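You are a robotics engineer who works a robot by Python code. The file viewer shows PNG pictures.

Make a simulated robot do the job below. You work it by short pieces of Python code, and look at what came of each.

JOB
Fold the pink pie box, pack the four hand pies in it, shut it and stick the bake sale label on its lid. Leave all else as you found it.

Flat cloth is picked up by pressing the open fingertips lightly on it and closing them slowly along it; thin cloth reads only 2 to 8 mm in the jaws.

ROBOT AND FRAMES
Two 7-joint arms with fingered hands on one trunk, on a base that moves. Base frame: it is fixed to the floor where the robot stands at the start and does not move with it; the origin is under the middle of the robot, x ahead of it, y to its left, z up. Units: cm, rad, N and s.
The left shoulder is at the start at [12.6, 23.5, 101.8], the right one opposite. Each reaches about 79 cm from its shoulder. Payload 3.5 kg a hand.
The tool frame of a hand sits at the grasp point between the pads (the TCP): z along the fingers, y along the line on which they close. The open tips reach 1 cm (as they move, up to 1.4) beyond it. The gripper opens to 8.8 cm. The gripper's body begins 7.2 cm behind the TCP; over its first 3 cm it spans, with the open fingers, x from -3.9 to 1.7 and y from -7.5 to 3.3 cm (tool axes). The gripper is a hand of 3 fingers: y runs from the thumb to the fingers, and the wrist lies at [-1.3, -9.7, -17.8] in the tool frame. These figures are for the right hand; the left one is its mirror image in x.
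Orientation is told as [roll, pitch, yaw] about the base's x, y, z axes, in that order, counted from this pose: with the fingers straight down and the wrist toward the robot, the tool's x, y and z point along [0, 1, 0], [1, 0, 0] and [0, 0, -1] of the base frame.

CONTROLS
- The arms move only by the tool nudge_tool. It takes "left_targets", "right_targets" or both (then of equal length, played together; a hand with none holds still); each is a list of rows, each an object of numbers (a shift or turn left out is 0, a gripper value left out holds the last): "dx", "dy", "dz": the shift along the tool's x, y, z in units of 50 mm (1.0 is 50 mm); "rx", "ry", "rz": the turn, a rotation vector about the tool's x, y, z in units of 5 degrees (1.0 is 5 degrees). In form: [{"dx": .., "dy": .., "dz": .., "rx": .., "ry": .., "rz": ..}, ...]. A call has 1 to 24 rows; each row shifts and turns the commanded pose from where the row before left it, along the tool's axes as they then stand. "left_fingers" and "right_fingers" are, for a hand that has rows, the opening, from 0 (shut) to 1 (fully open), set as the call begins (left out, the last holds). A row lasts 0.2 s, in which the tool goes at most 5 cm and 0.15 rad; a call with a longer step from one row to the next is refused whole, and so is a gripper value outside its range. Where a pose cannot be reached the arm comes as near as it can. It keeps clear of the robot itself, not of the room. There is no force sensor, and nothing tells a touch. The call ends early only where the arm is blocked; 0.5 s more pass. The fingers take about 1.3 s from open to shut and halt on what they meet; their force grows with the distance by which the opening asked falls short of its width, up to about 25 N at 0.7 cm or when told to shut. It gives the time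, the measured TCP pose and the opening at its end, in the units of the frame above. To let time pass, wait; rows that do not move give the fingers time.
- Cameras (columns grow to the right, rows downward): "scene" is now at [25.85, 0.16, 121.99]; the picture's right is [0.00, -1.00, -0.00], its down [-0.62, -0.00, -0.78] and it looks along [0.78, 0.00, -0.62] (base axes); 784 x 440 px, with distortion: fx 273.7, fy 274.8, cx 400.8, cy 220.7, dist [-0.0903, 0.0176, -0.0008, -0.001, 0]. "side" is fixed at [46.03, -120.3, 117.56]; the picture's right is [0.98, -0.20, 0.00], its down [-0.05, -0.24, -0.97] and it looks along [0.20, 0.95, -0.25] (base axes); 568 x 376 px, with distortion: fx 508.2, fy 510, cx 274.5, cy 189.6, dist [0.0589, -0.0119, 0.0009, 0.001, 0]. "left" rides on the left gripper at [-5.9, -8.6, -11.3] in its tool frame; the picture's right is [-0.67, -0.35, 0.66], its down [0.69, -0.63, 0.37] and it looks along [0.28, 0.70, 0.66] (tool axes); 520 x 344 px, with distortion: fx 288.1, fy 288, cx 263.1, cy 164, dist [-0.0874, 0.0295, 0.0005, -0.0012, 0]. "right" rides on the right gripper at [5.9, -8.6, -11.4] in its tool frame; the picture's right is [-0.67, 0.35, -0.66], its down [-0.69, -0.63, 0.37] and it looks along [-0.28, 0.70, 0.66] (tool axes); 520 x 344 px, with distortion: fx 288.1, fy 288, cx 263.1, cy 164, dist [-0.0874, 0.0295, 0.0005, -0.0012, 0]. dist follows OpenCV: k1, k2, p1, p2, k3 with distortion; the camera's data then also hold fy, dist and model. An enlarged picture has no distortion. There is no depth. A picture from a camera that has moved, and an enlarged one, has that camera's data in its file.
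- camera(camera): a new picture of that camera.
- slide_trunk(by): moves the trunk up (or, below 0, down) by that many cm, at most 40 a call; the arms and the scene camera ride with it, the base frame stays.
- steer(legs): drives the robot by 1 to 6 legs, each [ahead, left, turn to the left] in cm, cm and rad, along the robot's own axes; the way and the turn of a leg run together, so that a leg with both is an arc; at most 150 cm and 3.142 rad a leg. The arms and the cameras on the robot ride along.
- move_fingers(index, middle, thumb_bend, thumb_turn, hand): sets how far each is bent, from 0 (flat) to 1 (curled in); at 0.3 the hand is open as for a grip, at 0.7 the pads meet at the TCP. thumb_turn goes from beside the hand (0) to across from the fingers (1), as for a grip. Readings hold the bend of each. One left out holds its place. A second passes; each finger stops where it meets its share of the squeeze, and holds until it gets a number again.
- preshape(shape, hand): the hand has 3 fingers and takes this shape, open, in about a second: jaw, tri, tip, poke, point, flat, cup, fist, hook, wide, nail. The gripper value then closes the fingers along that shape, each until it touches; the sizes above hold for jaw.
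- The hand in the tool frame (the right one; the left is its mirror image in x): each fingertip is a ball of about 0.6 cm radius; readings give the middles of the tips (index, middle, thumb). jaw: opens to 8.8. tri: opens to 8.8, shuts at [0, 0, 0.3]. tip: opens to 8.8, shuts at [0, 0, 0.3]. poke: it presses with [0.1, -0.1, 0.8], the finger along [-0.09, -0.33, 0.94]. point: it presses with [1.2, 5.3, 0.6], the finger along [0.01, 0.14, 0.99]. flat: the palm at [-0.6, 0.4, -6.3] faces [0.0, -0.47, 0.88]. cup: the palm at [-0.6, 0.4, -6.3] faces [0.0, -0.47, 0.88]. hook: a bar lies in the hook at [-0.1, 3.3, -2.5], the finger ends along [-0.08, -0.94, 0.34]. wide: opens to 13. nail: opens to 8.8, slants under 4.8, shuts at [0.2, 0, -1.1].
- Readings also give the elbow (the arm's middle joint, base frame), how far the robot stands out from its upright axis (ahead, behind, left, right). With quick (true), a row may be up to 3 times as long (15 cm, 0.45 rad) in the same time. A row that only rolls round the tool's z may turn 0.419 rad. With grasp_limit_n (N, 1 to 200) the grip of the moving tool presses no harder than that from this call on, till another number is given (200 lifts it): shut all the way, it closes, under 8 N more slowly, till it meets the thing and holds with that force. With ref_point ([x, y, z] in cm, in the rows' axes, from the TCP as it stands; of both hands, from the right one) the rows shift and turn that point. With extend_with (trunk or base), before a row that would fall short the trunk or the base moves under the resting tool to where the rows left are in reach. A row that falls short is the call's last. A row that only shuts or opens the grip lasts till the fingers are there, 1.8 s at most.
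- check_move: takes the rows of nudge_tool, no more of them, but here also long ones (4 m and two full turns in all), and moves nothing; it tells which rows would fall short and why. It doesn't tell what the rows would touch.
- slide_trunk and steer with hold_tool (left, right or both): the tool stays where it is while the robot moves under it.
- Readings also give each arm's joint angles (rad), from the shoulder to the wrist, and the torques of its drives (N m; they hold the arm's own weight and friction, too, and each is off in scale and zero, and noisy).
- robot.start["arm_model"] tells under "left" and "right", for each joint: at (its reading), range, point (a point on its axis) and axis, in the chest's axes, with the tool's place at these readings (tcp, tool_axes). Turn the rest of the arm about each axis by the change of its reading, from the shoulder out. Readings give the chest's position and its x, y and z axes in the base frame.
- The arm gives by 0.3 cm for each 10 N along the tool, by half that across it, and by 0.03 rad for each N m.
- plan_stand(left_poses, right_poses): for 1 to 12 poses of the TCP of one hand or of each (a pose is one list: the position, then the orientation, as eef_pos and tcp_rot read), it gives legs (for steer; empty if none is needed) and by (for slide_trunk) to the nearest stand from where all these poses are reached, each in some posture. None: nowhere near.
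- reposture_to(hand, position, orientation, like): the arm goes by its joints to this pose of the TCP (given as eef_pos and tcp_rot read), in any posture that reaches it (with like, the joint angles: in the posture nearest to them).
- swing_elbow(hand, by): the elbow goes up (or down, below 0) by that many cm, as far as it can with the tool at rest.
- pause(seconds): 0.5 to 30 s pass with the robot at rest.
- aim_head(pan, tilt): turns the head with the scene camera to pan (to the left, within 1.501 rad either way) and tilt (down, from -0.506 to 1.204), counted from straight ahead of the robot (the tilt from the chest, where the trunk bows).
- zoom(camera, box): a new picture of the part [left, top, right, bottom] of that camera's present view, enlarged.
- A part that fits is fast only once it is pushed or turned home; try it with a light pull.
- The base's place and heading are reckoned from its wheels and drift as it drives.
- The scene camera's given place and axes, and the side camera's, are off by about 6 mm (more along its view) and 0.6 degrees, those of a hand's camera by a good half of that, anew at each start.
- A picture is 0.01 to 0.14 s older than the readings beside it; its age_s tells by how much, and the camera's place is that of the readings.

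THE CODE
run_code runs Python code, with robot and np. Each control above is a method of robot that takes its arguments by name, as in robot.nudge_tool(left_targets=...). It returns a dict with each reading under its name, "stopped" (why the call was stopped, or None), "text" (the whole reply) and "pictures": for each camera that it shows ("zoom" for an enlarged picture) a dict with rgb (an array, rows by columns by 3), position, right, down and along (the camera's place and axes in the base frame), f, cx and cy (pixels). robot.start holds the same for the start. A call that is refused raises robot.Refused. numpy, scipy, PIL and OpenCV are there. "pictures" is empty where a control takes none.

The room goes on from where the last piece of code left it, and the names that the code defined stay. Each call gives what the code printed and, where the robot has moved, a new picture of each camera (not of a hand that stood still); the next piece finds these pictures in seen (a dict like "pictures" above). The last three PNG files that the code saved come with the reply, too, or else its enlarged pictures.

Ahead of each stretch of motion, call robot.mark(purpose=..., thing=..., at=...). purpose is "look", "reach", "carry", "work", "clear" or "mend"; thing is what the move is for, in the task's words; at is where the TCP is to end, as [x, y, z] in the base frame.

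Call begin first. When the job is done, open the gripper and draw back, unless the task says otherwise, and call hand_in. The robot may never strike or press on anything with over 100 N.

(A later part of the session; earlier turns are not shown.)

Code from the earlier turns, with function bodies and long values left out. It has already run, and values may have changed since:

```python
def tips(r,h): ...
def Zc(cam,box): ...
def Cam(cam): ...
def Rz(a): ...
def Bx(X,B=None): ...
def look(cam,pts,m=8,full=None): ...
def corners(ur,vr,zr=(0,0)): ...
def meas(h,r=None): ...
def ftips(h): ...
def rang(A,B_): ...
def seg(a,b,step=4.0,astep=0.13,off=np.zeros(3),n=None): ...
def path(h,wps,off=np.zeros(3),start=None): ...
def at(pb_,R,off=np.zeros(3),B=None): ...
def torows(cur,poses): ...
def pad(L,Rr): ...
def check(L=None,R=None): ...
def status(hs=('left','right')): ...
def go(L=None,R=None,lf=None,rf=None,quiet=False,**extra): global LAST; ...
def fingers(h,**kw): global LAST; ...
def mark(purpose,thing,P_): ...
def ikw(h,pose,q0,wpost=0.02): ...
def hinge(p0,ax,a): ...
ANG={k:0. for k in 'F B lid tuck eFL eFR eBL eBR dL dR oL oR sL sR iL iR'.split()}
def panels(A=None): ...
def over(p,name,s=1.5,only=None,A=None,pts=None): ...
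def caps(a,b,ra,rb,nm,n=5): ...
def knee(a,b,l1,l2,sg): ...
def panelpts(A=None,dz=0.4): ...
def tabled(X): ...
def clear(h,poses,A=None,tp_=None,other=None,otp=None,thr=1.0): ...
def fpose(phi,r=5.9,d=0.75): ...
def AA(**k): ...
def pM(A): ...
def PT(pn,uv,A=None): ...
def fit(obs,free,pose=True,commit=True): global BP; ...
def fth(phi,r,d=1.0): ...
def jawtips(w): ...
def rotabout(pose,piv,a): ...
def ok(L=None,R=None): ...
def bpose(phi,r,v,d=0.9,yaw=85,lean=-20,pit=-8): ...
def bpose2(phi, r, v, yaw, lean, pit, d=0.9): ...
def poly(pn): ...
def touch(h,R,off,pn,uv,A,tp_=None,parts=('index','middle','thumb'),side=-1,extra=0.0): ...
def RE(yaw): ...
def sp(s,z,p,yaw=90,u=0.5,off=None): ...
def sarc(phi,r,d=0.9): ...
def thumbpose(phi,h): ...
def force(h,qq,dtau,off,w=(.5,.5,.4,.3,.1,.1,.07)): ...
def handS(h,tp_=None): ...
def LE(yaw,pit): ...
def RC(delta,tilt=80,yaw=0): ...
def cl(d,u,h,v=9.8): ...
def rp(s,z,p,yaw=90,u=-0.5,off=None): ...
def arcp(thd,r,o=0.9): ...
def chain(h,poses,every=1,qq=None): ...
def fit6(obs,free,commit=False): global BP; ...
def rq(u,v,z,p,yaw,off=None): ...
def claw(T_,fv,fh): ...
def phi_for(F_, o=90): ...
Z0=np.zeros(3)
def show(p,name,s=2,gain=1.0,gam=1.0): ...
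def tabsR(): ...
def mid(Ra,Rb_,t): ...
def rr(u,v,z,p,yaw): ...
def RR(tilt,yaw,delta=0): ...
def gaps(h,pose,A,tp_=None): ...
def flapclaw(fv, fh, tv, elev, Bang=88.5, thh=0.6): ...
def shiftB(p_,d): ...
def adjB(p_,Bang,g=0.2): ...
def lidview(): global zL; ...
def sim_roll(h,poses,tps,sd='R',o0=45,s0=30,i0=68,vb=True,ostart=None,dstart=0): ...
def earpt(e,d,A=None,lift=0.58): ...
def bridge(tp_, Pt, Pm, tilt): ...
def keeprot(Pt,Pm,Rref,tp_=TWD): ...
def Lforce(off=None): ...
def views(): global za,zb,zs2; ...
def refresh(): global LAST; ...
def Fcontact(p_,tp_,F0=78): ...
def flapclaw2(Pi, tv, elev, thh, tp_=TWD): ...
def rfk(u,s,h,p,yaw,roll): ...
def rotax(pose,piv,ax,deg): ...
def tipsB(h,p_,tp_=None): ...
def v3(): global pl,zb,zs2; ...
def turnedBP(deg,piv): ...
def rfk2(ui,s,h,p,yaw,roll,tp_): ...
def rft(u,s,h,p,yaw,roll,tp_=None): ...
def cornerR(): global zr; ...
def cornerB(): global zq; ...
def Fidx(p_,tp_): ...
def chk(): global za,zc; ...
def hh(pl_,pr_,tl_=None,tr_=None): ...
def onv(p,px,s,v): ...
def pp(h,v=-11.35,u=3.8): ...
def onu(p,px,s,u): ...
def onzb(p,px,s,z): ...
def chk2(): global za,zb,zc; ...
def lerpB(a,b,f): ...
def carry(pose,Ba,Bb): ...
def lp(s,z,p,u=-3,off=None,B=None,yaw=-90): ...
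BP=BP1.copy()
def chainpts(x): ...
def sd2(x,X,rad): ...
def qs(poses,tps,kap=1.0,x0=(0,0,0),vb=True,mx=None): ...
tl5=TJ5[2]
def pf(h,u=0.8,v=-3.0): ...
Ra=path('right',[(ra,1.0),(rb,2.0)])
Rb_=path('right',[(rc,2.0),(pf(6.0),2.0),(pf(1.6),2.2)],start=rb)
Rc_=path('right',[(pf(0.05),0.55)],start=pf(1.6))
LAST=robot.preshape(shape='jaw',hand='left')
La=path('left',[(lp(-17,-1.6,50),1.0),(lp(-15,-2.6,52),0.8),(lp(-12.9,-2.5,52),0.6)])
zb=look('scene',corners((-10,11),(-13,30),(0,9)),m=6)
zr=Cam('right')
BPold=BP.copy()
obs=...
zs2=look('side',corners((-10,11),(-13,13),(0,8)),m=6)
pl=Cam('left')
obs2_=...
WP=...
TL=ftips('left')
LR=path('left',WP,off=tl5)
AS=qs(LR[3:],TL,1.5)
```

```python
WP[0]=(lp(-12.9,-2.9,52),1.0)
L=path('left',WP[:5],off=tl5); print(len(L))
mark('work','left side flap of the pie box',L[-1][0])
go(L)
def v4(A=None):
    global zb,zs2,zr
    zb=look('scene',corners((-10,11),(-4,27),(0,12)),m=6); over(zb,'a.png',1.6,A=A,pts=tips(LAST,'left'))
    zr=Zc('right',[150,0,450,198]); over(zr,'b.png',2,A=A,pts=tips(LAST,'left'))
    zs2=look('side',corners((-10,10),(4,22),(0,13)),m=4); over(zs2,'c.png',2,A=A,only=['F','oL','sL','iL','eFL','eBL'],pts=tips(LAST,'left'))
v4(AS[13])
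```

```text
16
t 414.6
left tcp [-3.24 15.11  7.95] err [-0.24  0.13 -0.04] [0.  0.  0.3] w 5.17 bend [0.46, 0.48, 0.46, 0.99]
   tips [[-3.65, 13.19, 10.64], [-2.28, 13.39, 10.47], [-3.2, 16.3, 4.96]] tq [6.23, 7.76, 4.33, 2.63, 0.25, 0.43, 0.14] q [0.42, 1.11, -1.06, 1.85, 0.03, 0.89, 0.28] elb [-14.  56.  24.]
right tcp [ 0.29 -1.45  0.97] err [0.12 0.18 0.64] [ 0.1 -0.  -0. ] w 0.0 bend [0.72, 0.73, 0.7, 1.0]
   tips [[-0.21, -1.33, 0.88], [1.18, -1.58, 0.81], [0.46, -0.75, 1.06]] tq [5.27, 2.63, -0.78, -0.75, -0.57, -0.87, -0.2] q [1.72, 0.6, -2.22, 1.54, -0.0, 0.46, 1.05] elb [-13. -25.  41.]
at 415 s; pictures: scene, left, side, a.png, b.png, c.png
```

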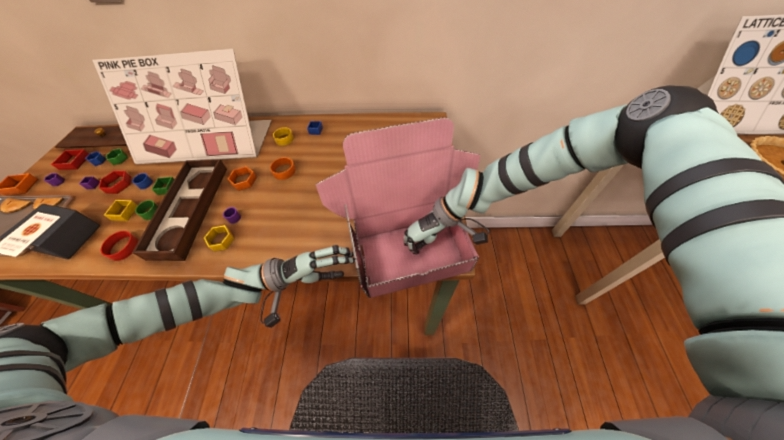

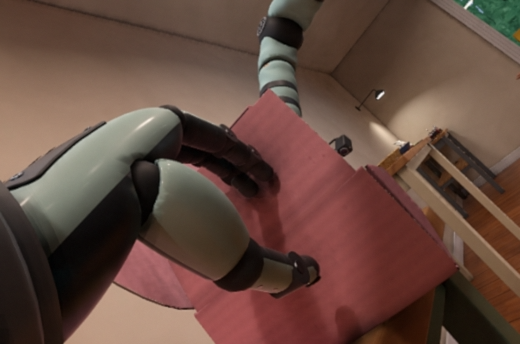

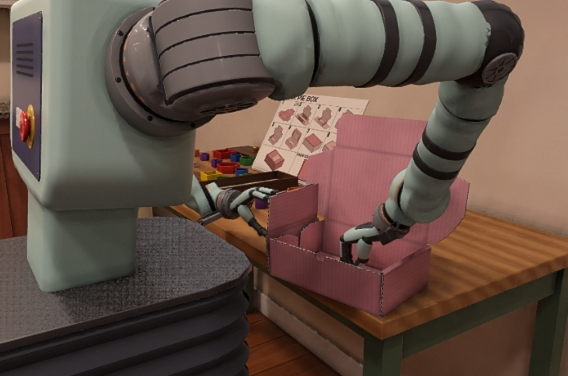

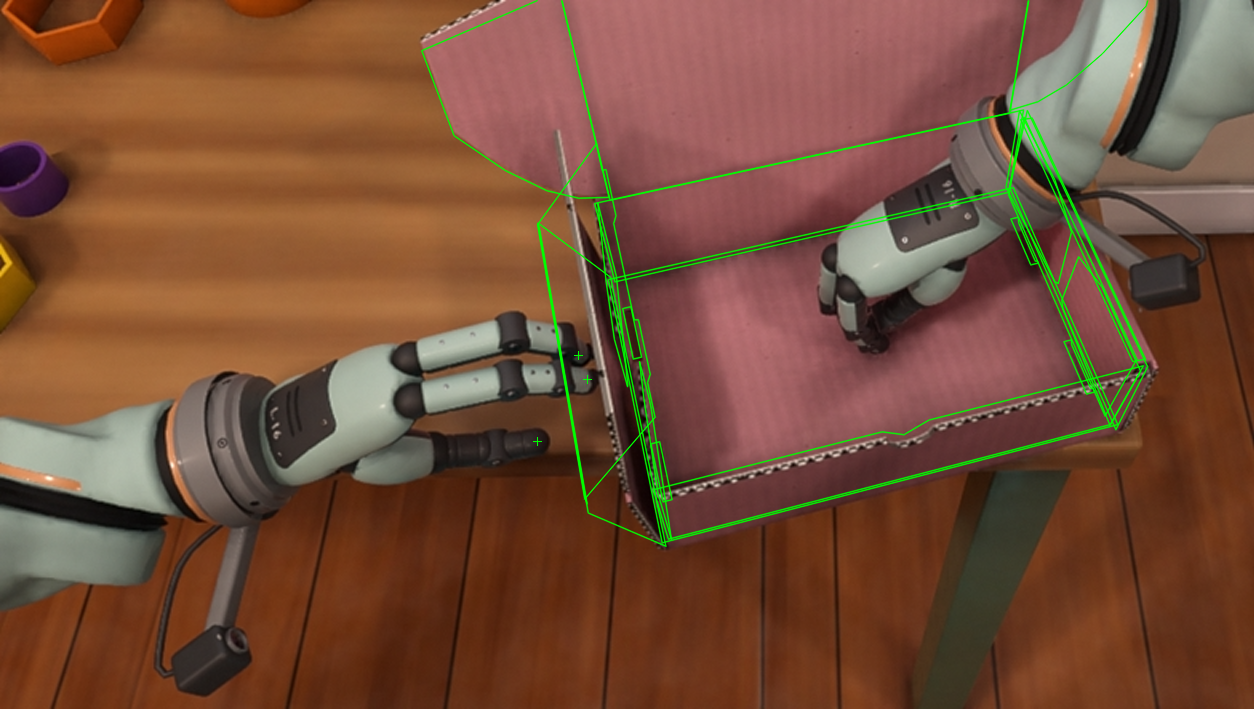

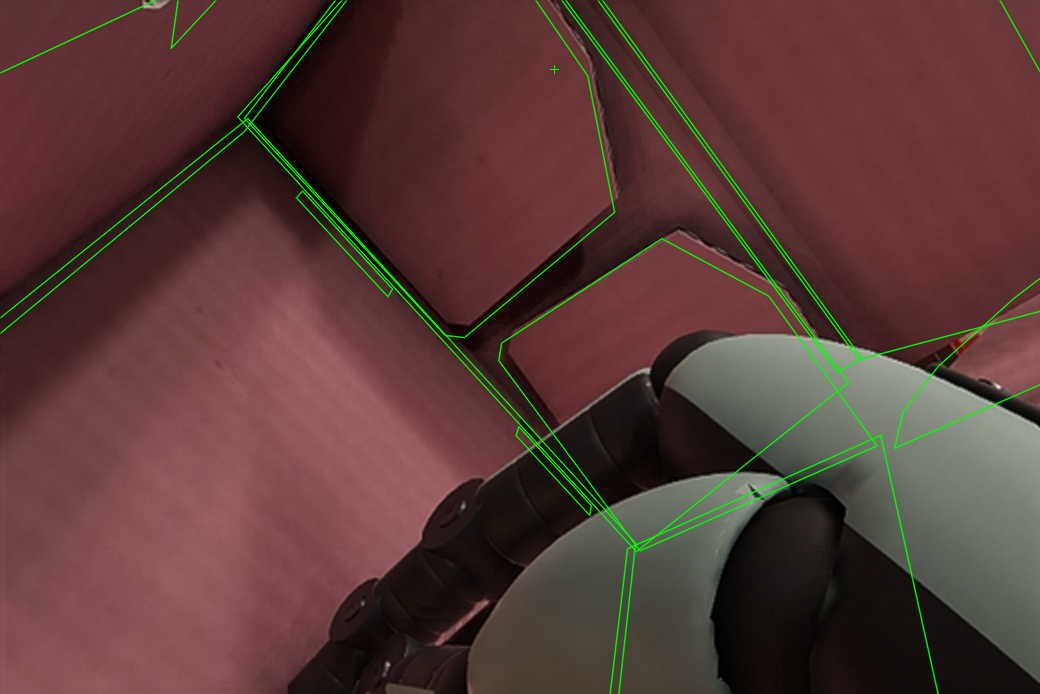

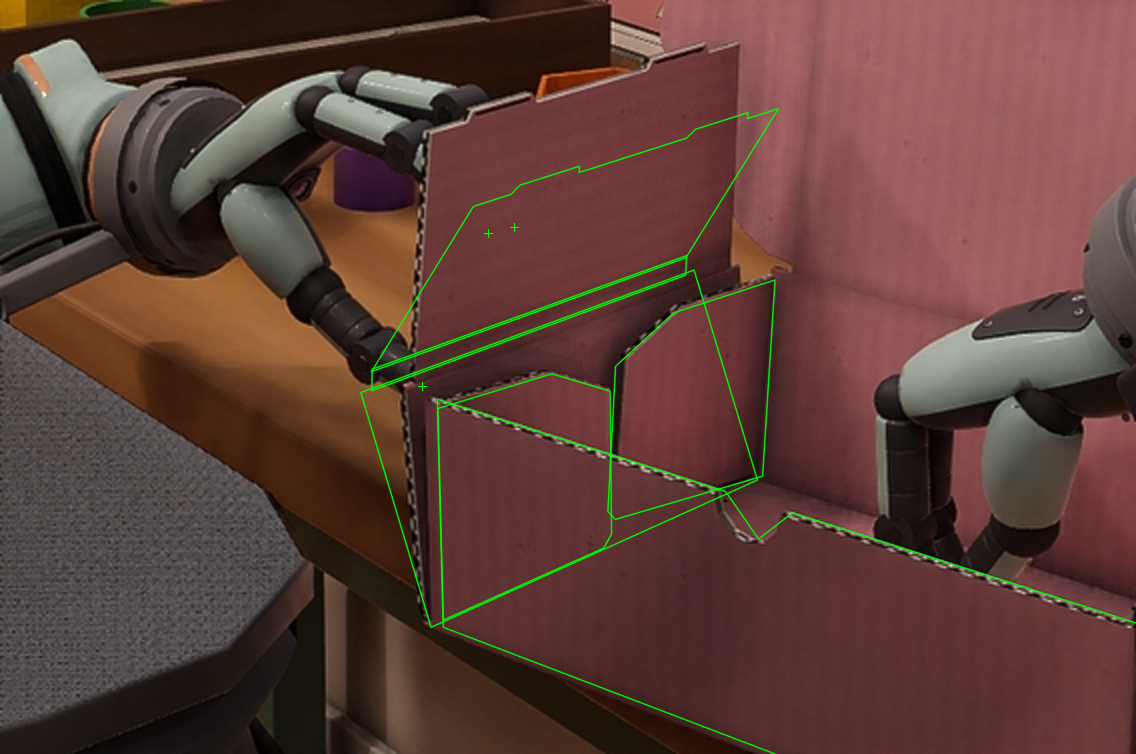

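```python
WP2=[(lp(-0.9,5.8,58,off=tl5),1.0),(lp(-0.75,5.6,30,off=tl5),1.0),(lp(-0.75,4.5,3,off=tl5),1.0)]
L=path('left',WP2,off=tl5); print(len(L))
mark('work','left side flap of the pie box',L[-1][0])
go(L)
A_=dict(ANG,oL=90,sL=63,iL=63)
v4(A_)
```

```text
12
t 417.3
left tcp [-3.04  9.38  5.25] err [-0.04 -0.09  0.1 ] [-0.2 -0.4  0.3] w 5.16 bend [0.47, 0.47, 0.46, 0.99]
   tips [[-3.55, 6.26, 5.18], [-2.07, 6.35, 5.09], [-3.01, 12.56, 4.72]] tq [10.7, 3.55, 3.19, 0.37, 0.07, -0.19, 0.08] q [1.62, 0.96, -2.0, 2.13, 0.63, -0.34, 0.99] elb [ 2. 42. 41.]
right tcp [ 0.29 -1.48  0.97] err [0.11 0.15 0.64] [ 0.2  0.  -0. ] w 0.0 bend [0.72, 0.73, 0.7, 1.0]
   tips [[-0.22, -1.36, 0.88], [1.12, -1.73, 0.77], [0.45, -0.78, 1.06]] tq [5.13, 3.71, -0.95, -0.97, -0.7, -0.86, -0.3] q [1.72, 0.6, -2.22, 1.55, -0.0, 0.46, 1.05] elb [-13. -24.  40.]
at 417 s; pictures: scene, left, side, a.png, b.png, c.png
```

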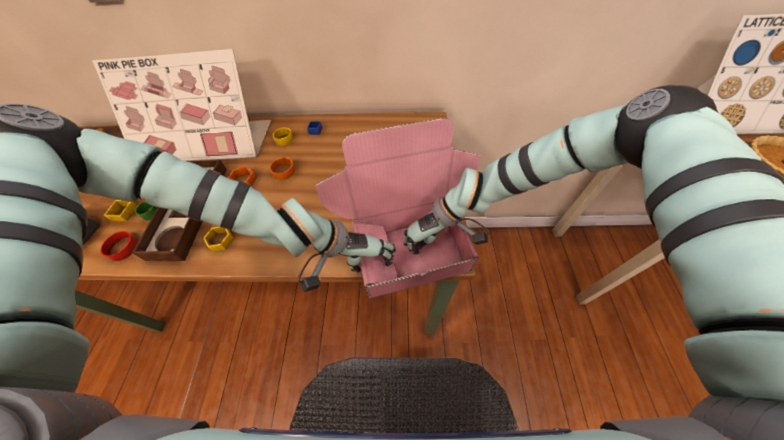

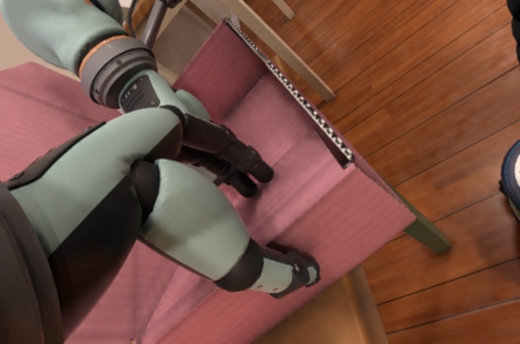

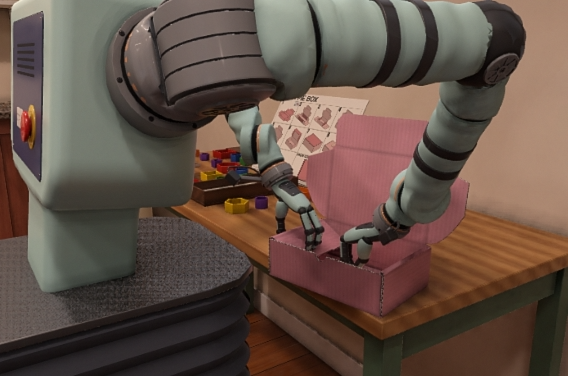

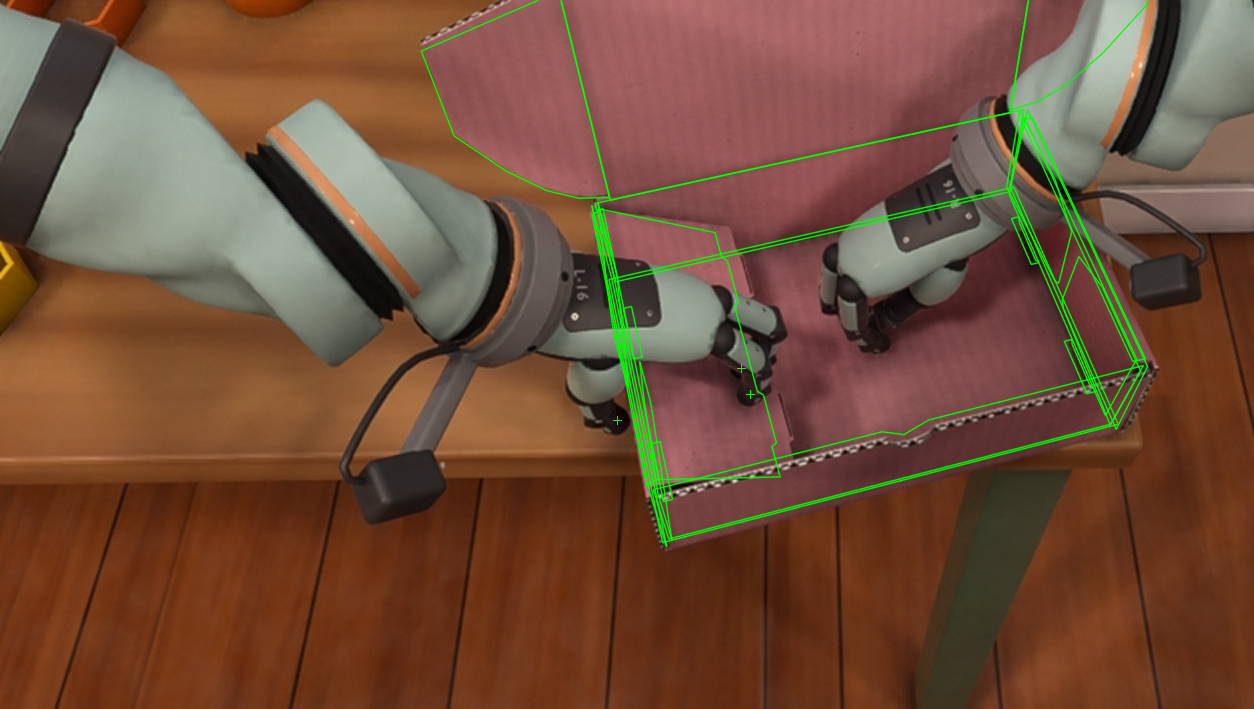

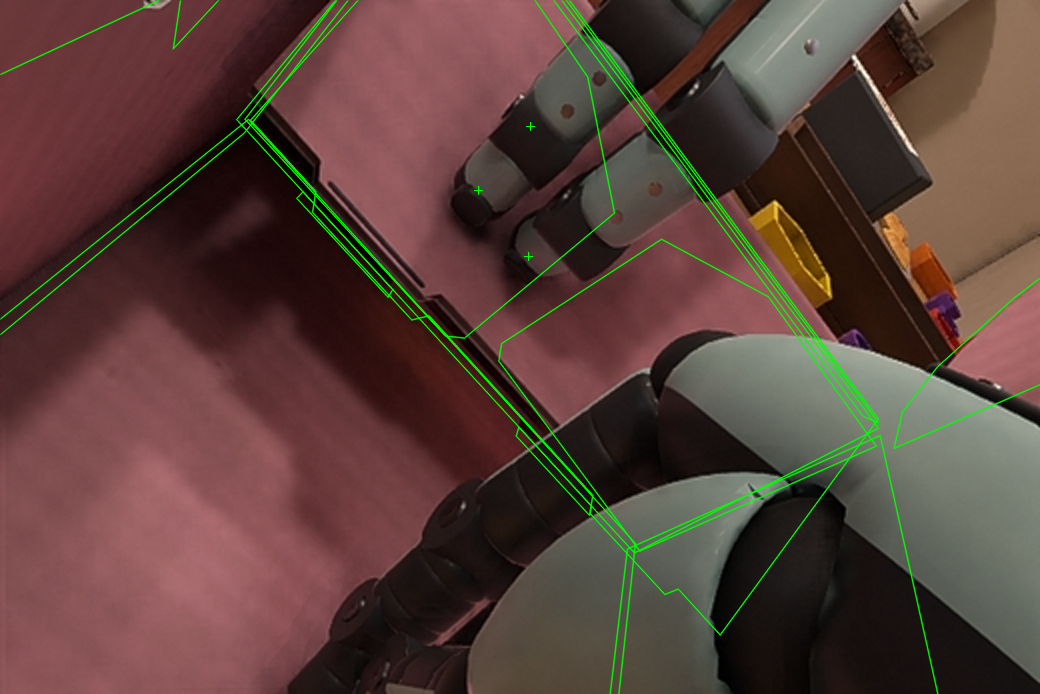

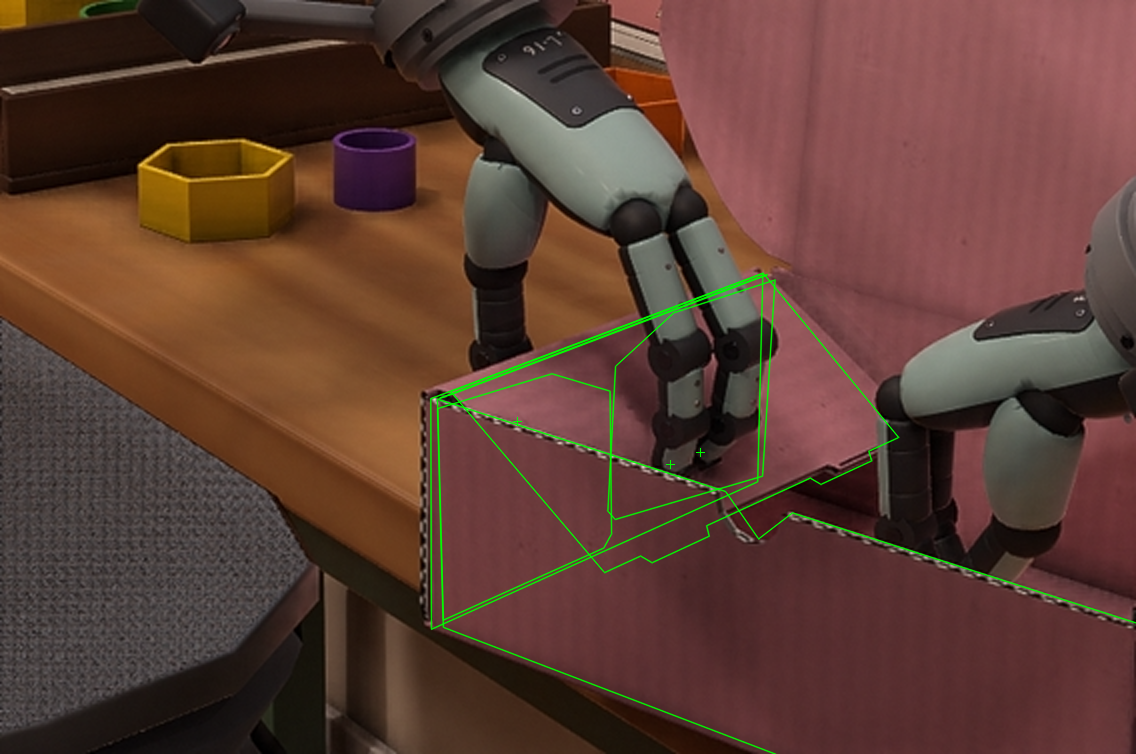

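```python
L=[lp(1.7,4.45,3,off=Z0),lp(1.0,3.9,2,off=Z0),lp(0.5,3.5,1,off=Z0),lp(0.38,3.4,0,off=Z0)]
L+=[L[-1]]*3
mark('work','left side wall of the pie box',L[-1][0])
go(L,lf=0.0)
A_=dict(ANG,oL=90,sL=75,iL=105)
v4(A_)
```

```text
t 419.2
left tcp [-2.97 11.42  3.55] err [ 0.03 -0.02  0.15] [-0.3 -0.1  0.3] w 3.67 bend [0.44, 0.45, 0.65, 1.0]
   tips [[-3.47, 7.91, 3.18], [-2.06, 8.0, 3.2], [-3.0, 12.82, 3.21]] tq [11.07, 3.72, 3.26, 0.3, 0.03, -0.08, 0.08] q [1.62, 0.96, -2.06, 2.12, 0.64, -0.34, 0.96] elb [ 1. 42. 41.]
right tcp [ 0.29 -1.48  0.96] err [0.12 0.16 0.63] [ 0.2 -0.  -0.1] w 0.0 bend [0.72, 0.73, 0.7, 1.0]
   tips [[-0.21, -1.35, 0.87], [1.13, -1.72, 0.76], [0.45, -0.77, 1.05]] tq [5.46, 3.28, -0.93, -1.01, -0.63, -0.84, -0.21] q [1.72, 0.6, -2.22, 1.55, -0.0, 0.46, 1.05] elb [-13. -24.  40.]
at 419 s; pictures: scene, left, side, a.png, b.png, c.png
```

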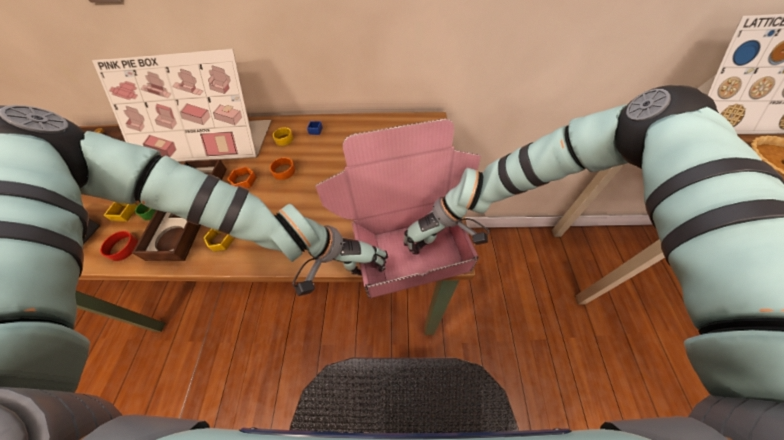

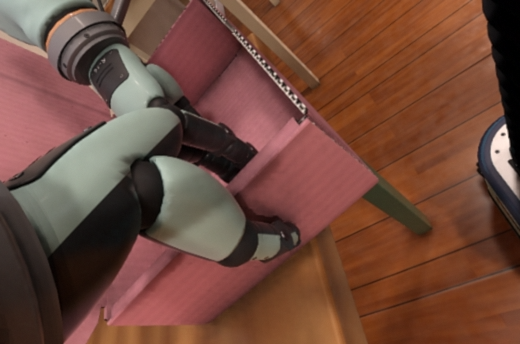

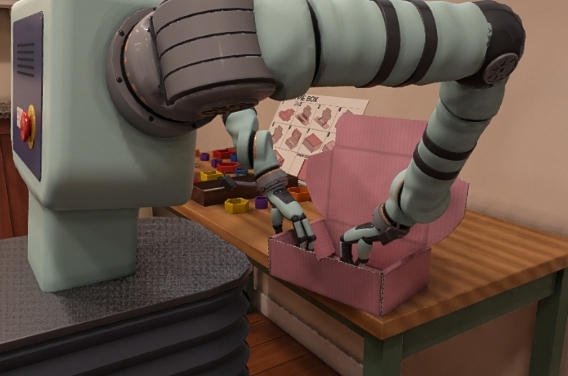

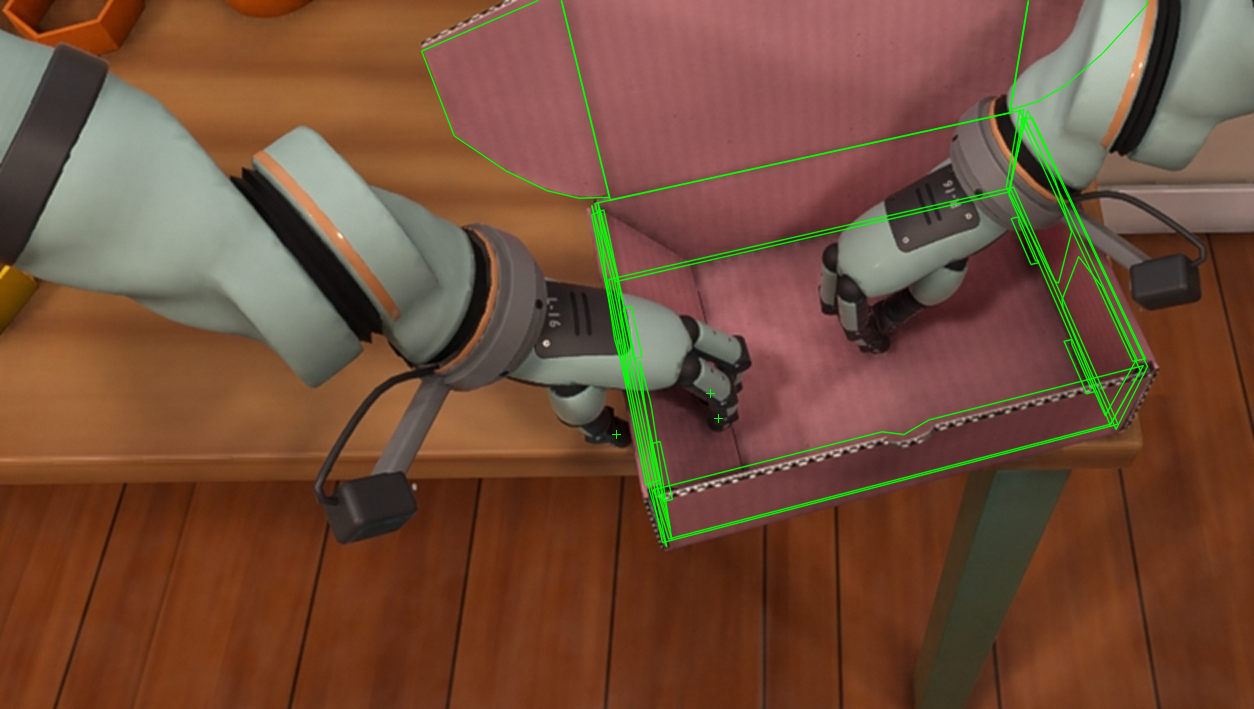

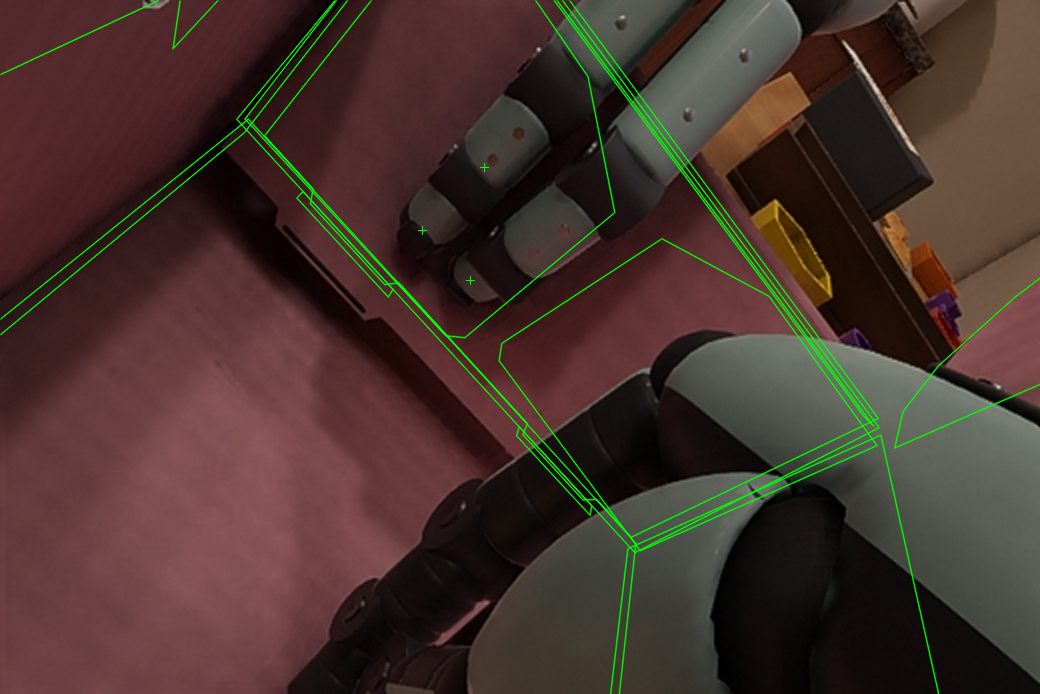

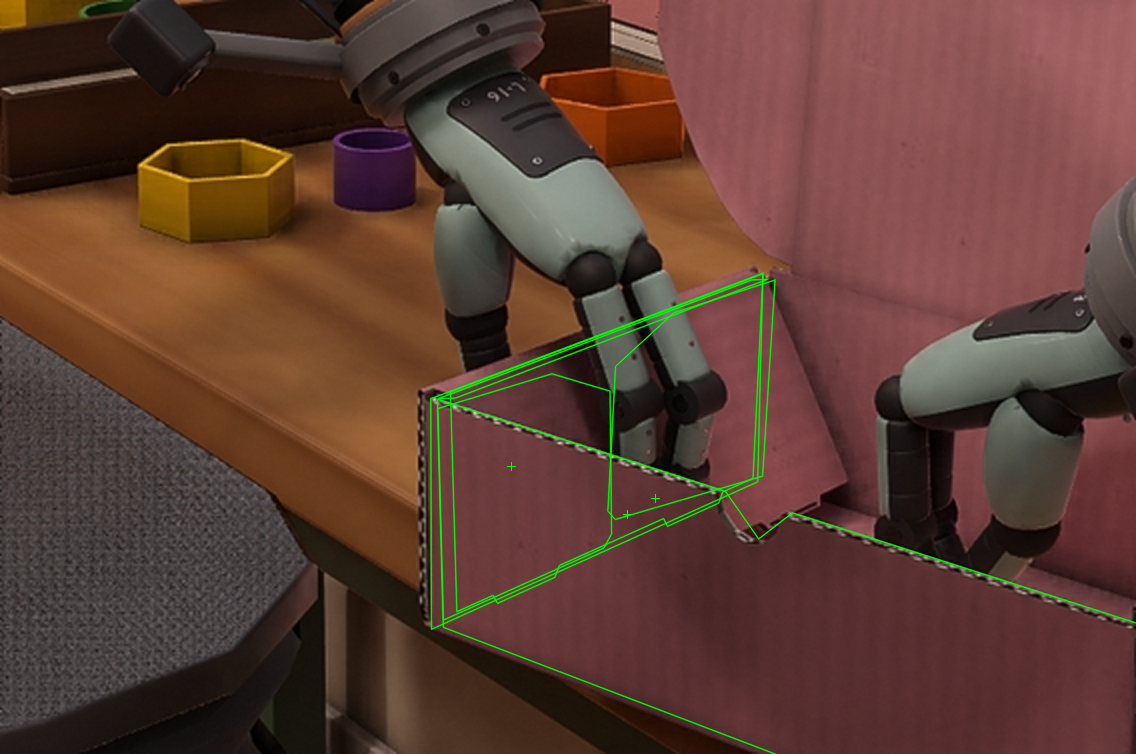

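```python
za=Zc('left',[255,95,345,155]); show(za,'a.png',2,1.8,0.8)
zq=look('scene',corners((6.3,9),(10.2,12.4),(6.4,7.8)),m=4); show(zq,'b.png',1.3,1.5,0.85)
zc=Zc('left',[230,190,330,270]); show(zc,'c.png',2,2.0,0.8)
print(LAST['text'])
```

```text
time: 419.2
left_eef_pos: [67.12, -32.18, 81.74]
left_tcp_rot: [0.002, -0.005, -0.939]
left_width: 3.67
left_shape: jaw
left_bend: [0.44, 0.45, 0.65, 1.0]
left_fingertips: [[-0.52, 3.51, 0.39], [0.89, 3.42, 0.37], [-0.02, -1.4, 0.33]]
left_joint angles: [1.616, 0.958, -2.058, 2.121, 0.637, -0.339, 0.96]
left_joint torques: [11.07, 3.72, 3.26, 0.3, 0.03, -0.08, 0.08]
left_elbow: [52.51, -4.66, 119.14]
right_eef_pos: [77.33, -40.71, 79.15]
right_tcp_rot: [0.0, -0.074, 2.139]
right_width: 0.0
right_shape: jaw
right_bend: [0.72, 0.73, 0.7, 1.0]
right_fingertips: [[0.51, 0.09, 0.1], [-0.85, -0.21, 0.18], [-0.12, 0.72, -0.04]]
right_joint angles: [1.719, 0.595, -2.217, 1.546, -0.003, 0.459, 1.052]
right_joint torques: [5.46, 3.28, -0.93, -1.01, -0.63, -0.84, -0.21]
right_elbow: [80.28, -66.95, 118.56]
left joints allow a turn about the tool's z of: [2.443, -1.571]
trunk travel left (down, up): [-23.9, 21.6]
robot x, y, heading: [35.67, -52.98, 0.361]
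stands out: [52.0, 25.2, 46.7, 35.9]
chest position: [36.63, -52.52, 116.22]
chest axes: [[0.929, 0.3482, -0.1254], [-0.3511, 0.9363, -0.0009], [0.1171, 0.0448, 0.9921]]
head pan, tilt: [-0.002, 0.848]
at 419 s; pictures: a.png, b.png, c.png
```

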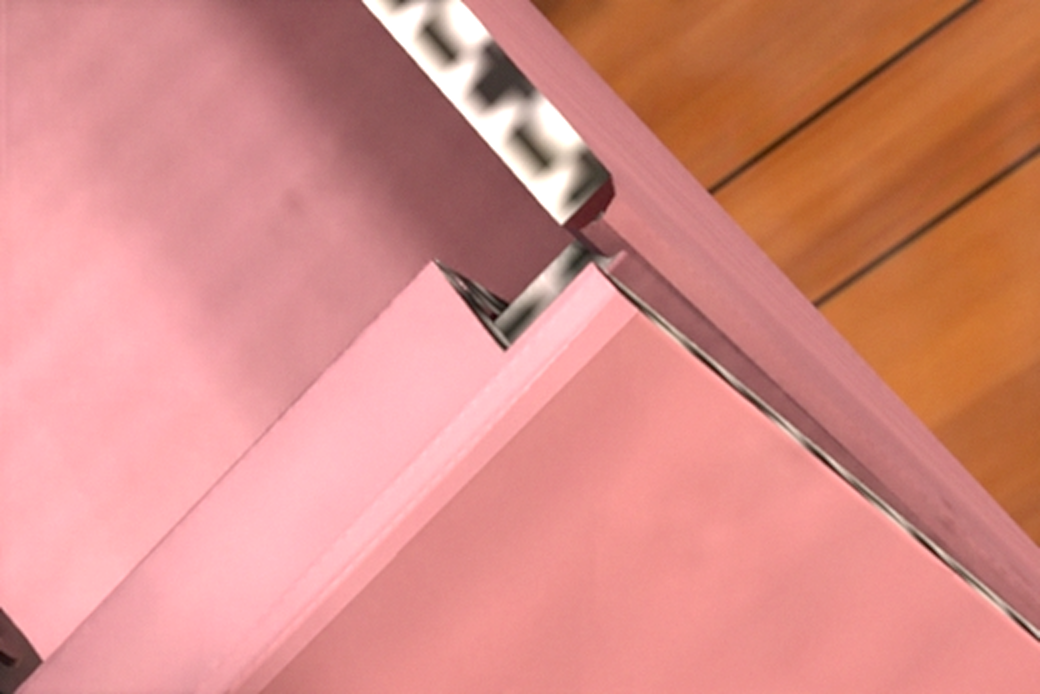

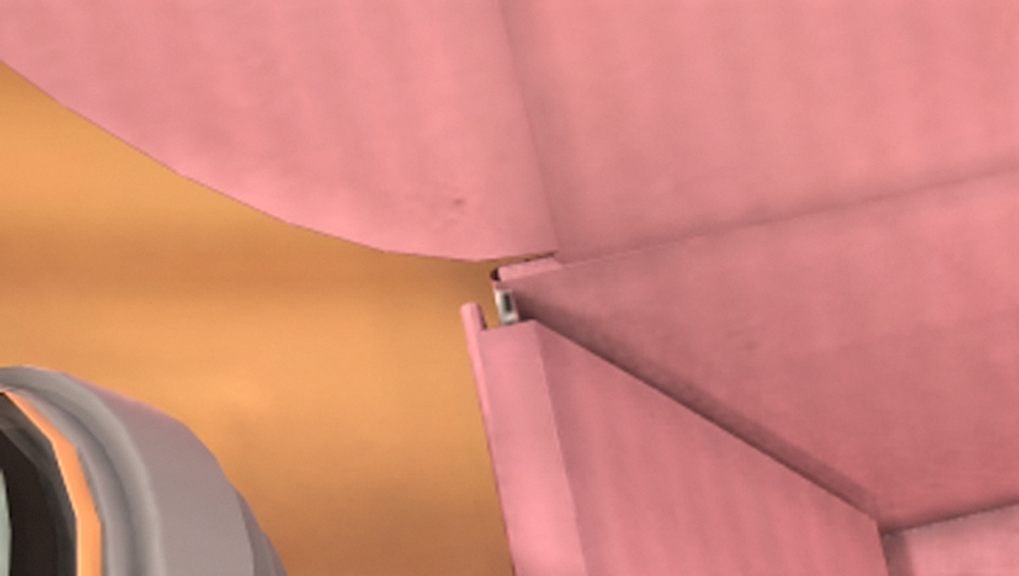

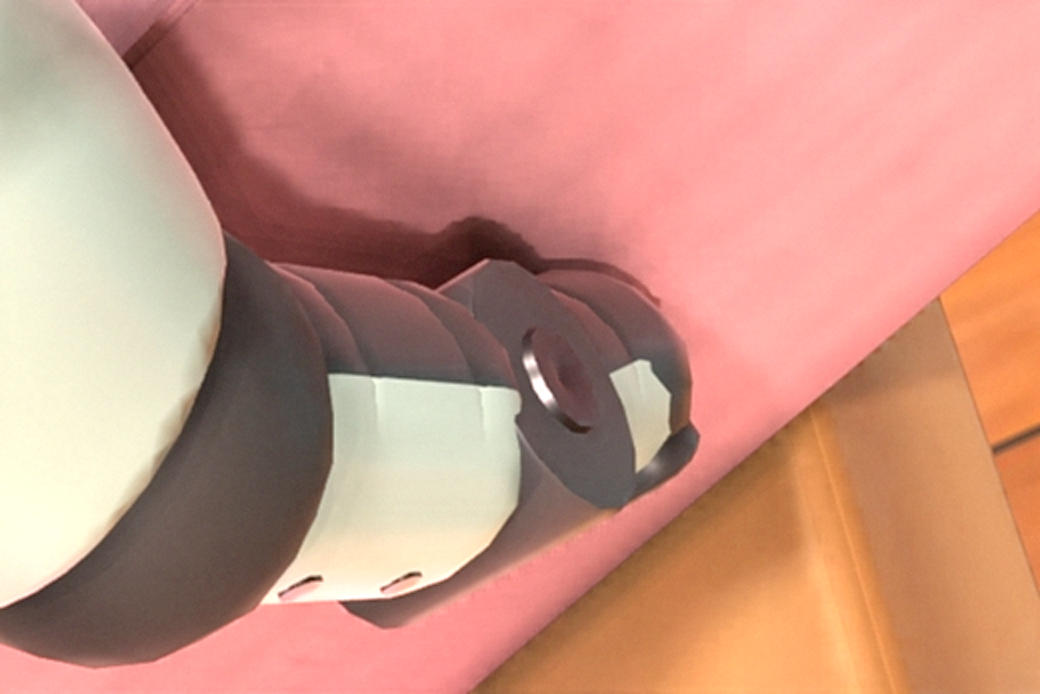

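```python
L=[lp(0.55,3.4,0,off=Z0)]*5
go(L,lf=0.05)
v4(A_)
```

```text
t 420.9
left tcp [-2.95 11.5   3.3 ] err [ 0.05  0.23 -0.1 ] [ 0.1 -0.2  0.3] w 1.59 bend [0.6, 0.59, 0.75, 1.0]
   tips [[-3.41, 9.74, 3.14], [-2.15, 9.64, 3.2], [-3.07, 11.21, 3.29]] tq [14.24, 2.76, 7.62, 0.67, -0.25, 0.74, 0.17] q [1.61, 0.96, -2.06, 2.12, 0.64, -0.34, 0.96] elb [ 1. 42. 41.]
right tcp [ 0.21 -1.7   0.79] err [ 0.04 -0.07  0.46] [-0.2  0.  -0.1] w 0.0 bend [0.74, 0.74, 0.7, 1.0]
   tips [[-0.19, -1.96, 0.77], [1.03, -2.37, 0.83], [0.37, -1.0, 0.88]] tq [6.84, 0.85, 2.19, 0.04, -0.05, -0.21, -0.14] q [1.72, 0.6, -2.22, 1.55, -0.0, 0.46, 1.05] elb [-13. -24.  40.]
at 421 s; pictures: scene, left, side, a.png, b.png, c.png
```

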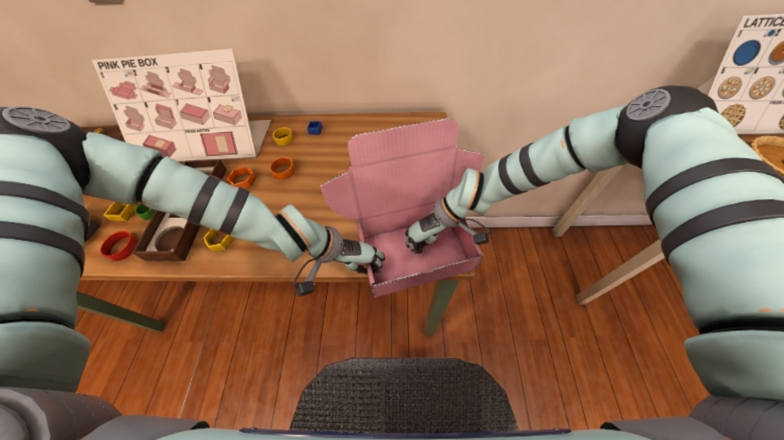

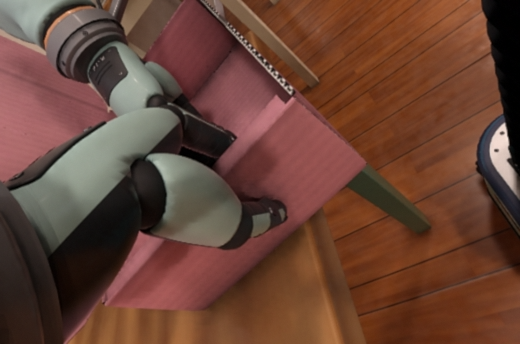

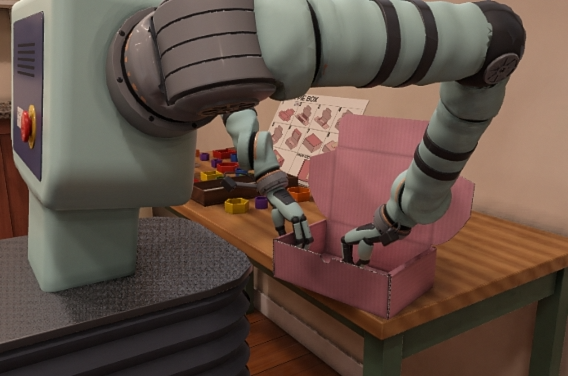

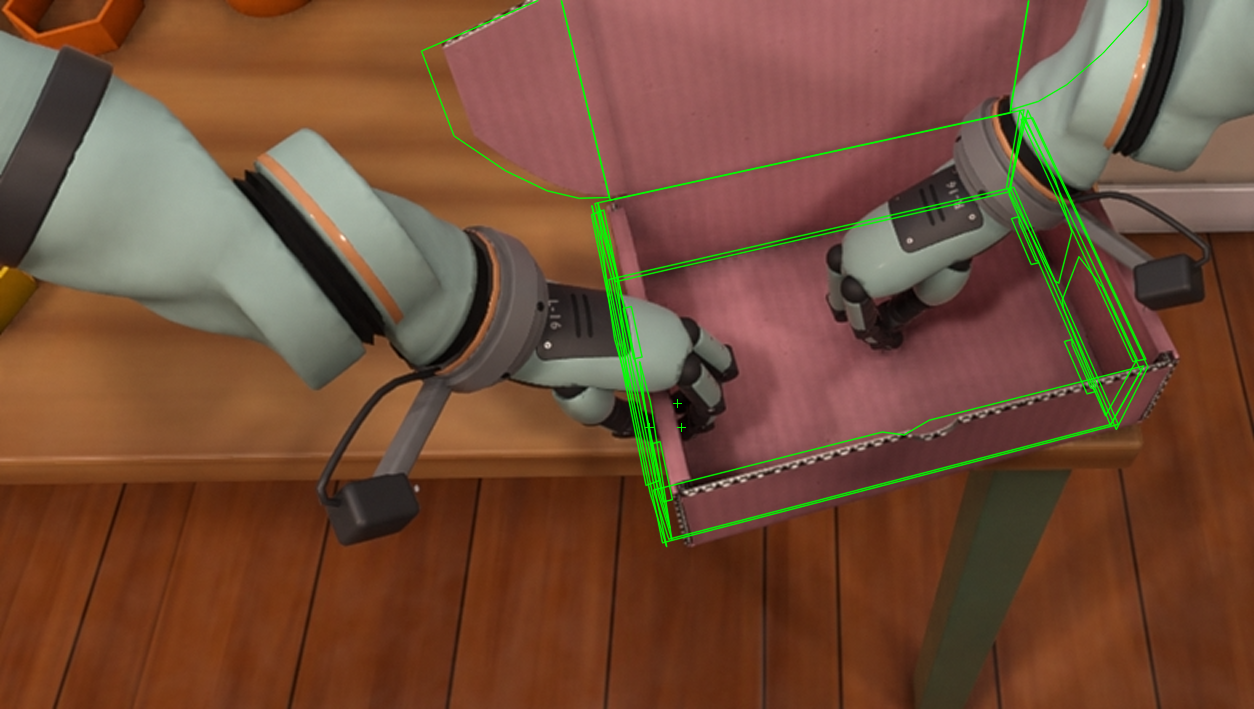

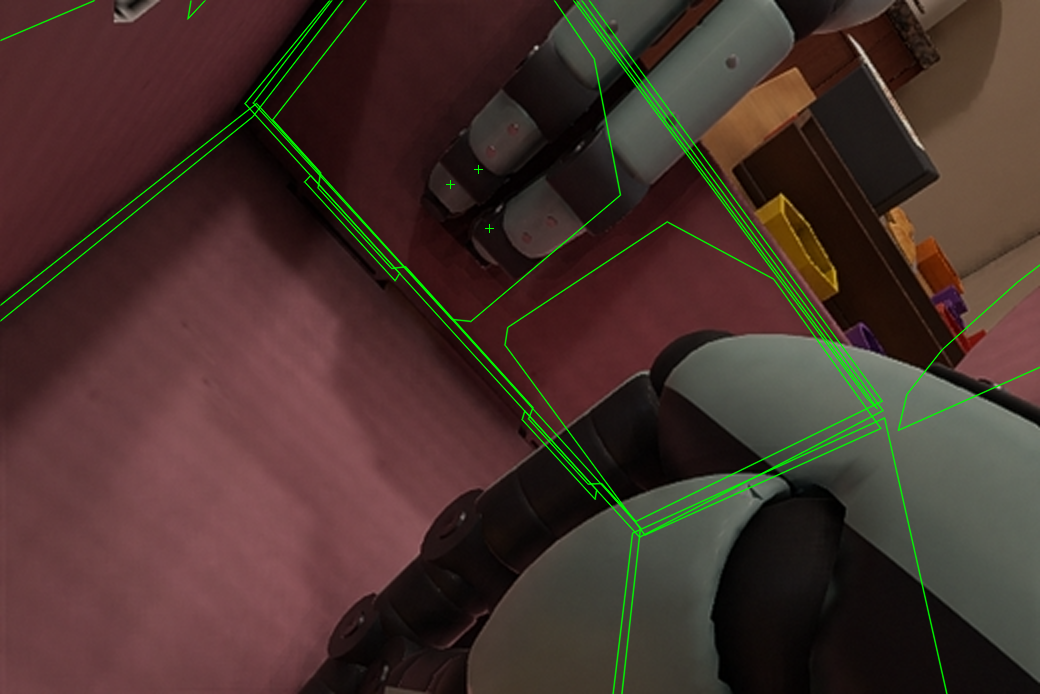

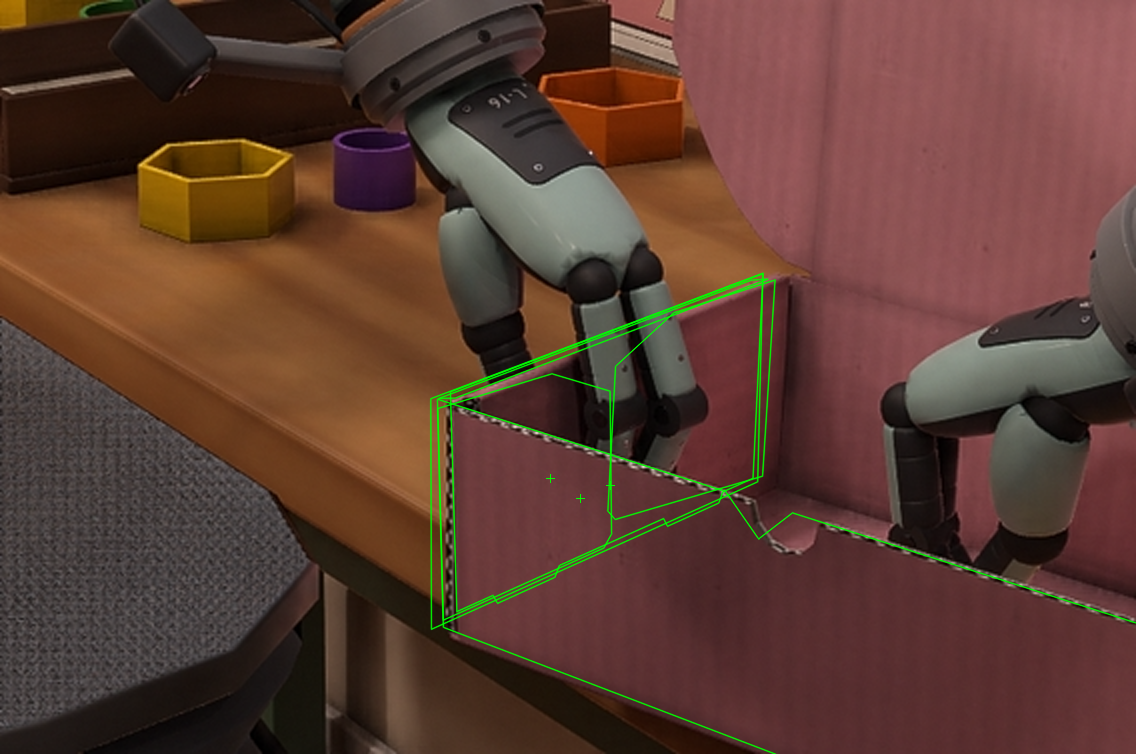

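```python
ANG.update(oL=90,sL=75,iL=105); BPold=BP.copy()
obs=[(zb,1.6,[('F',(-14.75,11.5,-0.15),(683,494)),('F',(-14.75,-11.5,-0.15),(1170,357)),('dL',(26.8,16.9),(445,48)),('dL',(21.3,16.9),(474,134)),('lid',(14.72,10.72),(628,197)),('oL',(-7.8,11.9,-0.15),(691,545))]),
     (zs2,2,[('oL',(-7.8,11.9,-0.15),(449,635)),('oL',(-7.8,18.95,-0.15),(448,400))])]
fit(obs,['F','B']); print(Bx(BP[:3],BPold),np.degrees(BP[3]-BPold[3])); status()
zr=look('right',corners((-6.5,-1.5),(10.5,11.6),(-0.6,0.8)),m=4); show(zr,'a.png',2,3.0,0.7)
za=look('left',corners((-8.5,-5.5),(10.5,12.2),(6.5,7.8)),m=4); show(za,'b.png',2,1.8,0.8)
zc=look('side',corners((-9,-4),(10.5,12.2),(6,7.8)),m=3); show(zc,'c.png',1.8,2.2,0.75)
```

```text
pose in T [-10.53 -15.36   0.  ] rot 15.4 {'F': 87.8, 'B': 85.5} res [0.07 0.14 0.09 0.   0.05 0.08 0.16 0.3 ]
[-0.046 -1.084  0.   ] 1.1397668543445647
left tcp [-2.65 12.64  3.3 ] err [ 0.06  0.23 -0.1 ] [ 0.1 -0.2  0.3] w 1.59 bend [0.6, 0.59, 0.75, 1.0]
   tips [[-3.15, 10.89, 3.14], [-1.89, 10.76, 3.2], [-2.78, 12.35, 3.29]] tq [14.24, 2.76, 7.62, 0.67, -0.25, 0.74, 0.17] q [1.61, 0.96, -2.06, 2.12, 0.64, -0.34, 0.96] elb [ 2. 43. 41.]
right tcp [ 0.25 -0.63  0.79] err [ 0.04 -0.07  0.46] [-0.2  0.  -0.1] w 0.0 bend [0.74, 0.74, 0.7, 1.0]
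   tips [[-0.16, -0.87, 0.77], [1.05, -1.3, 0.83], [0.42, 0.08, 0.88]] tq [6.84, 0.85, 2.19, 0.04, -0.05, -0.21, -0.14] q [1.72, 0.6, -2.22, 1.55, -0.0, 0.46, 1.05] elb [-13. -23.  40.]
at 421 s; pictures: a.png, b.png, c.png
```

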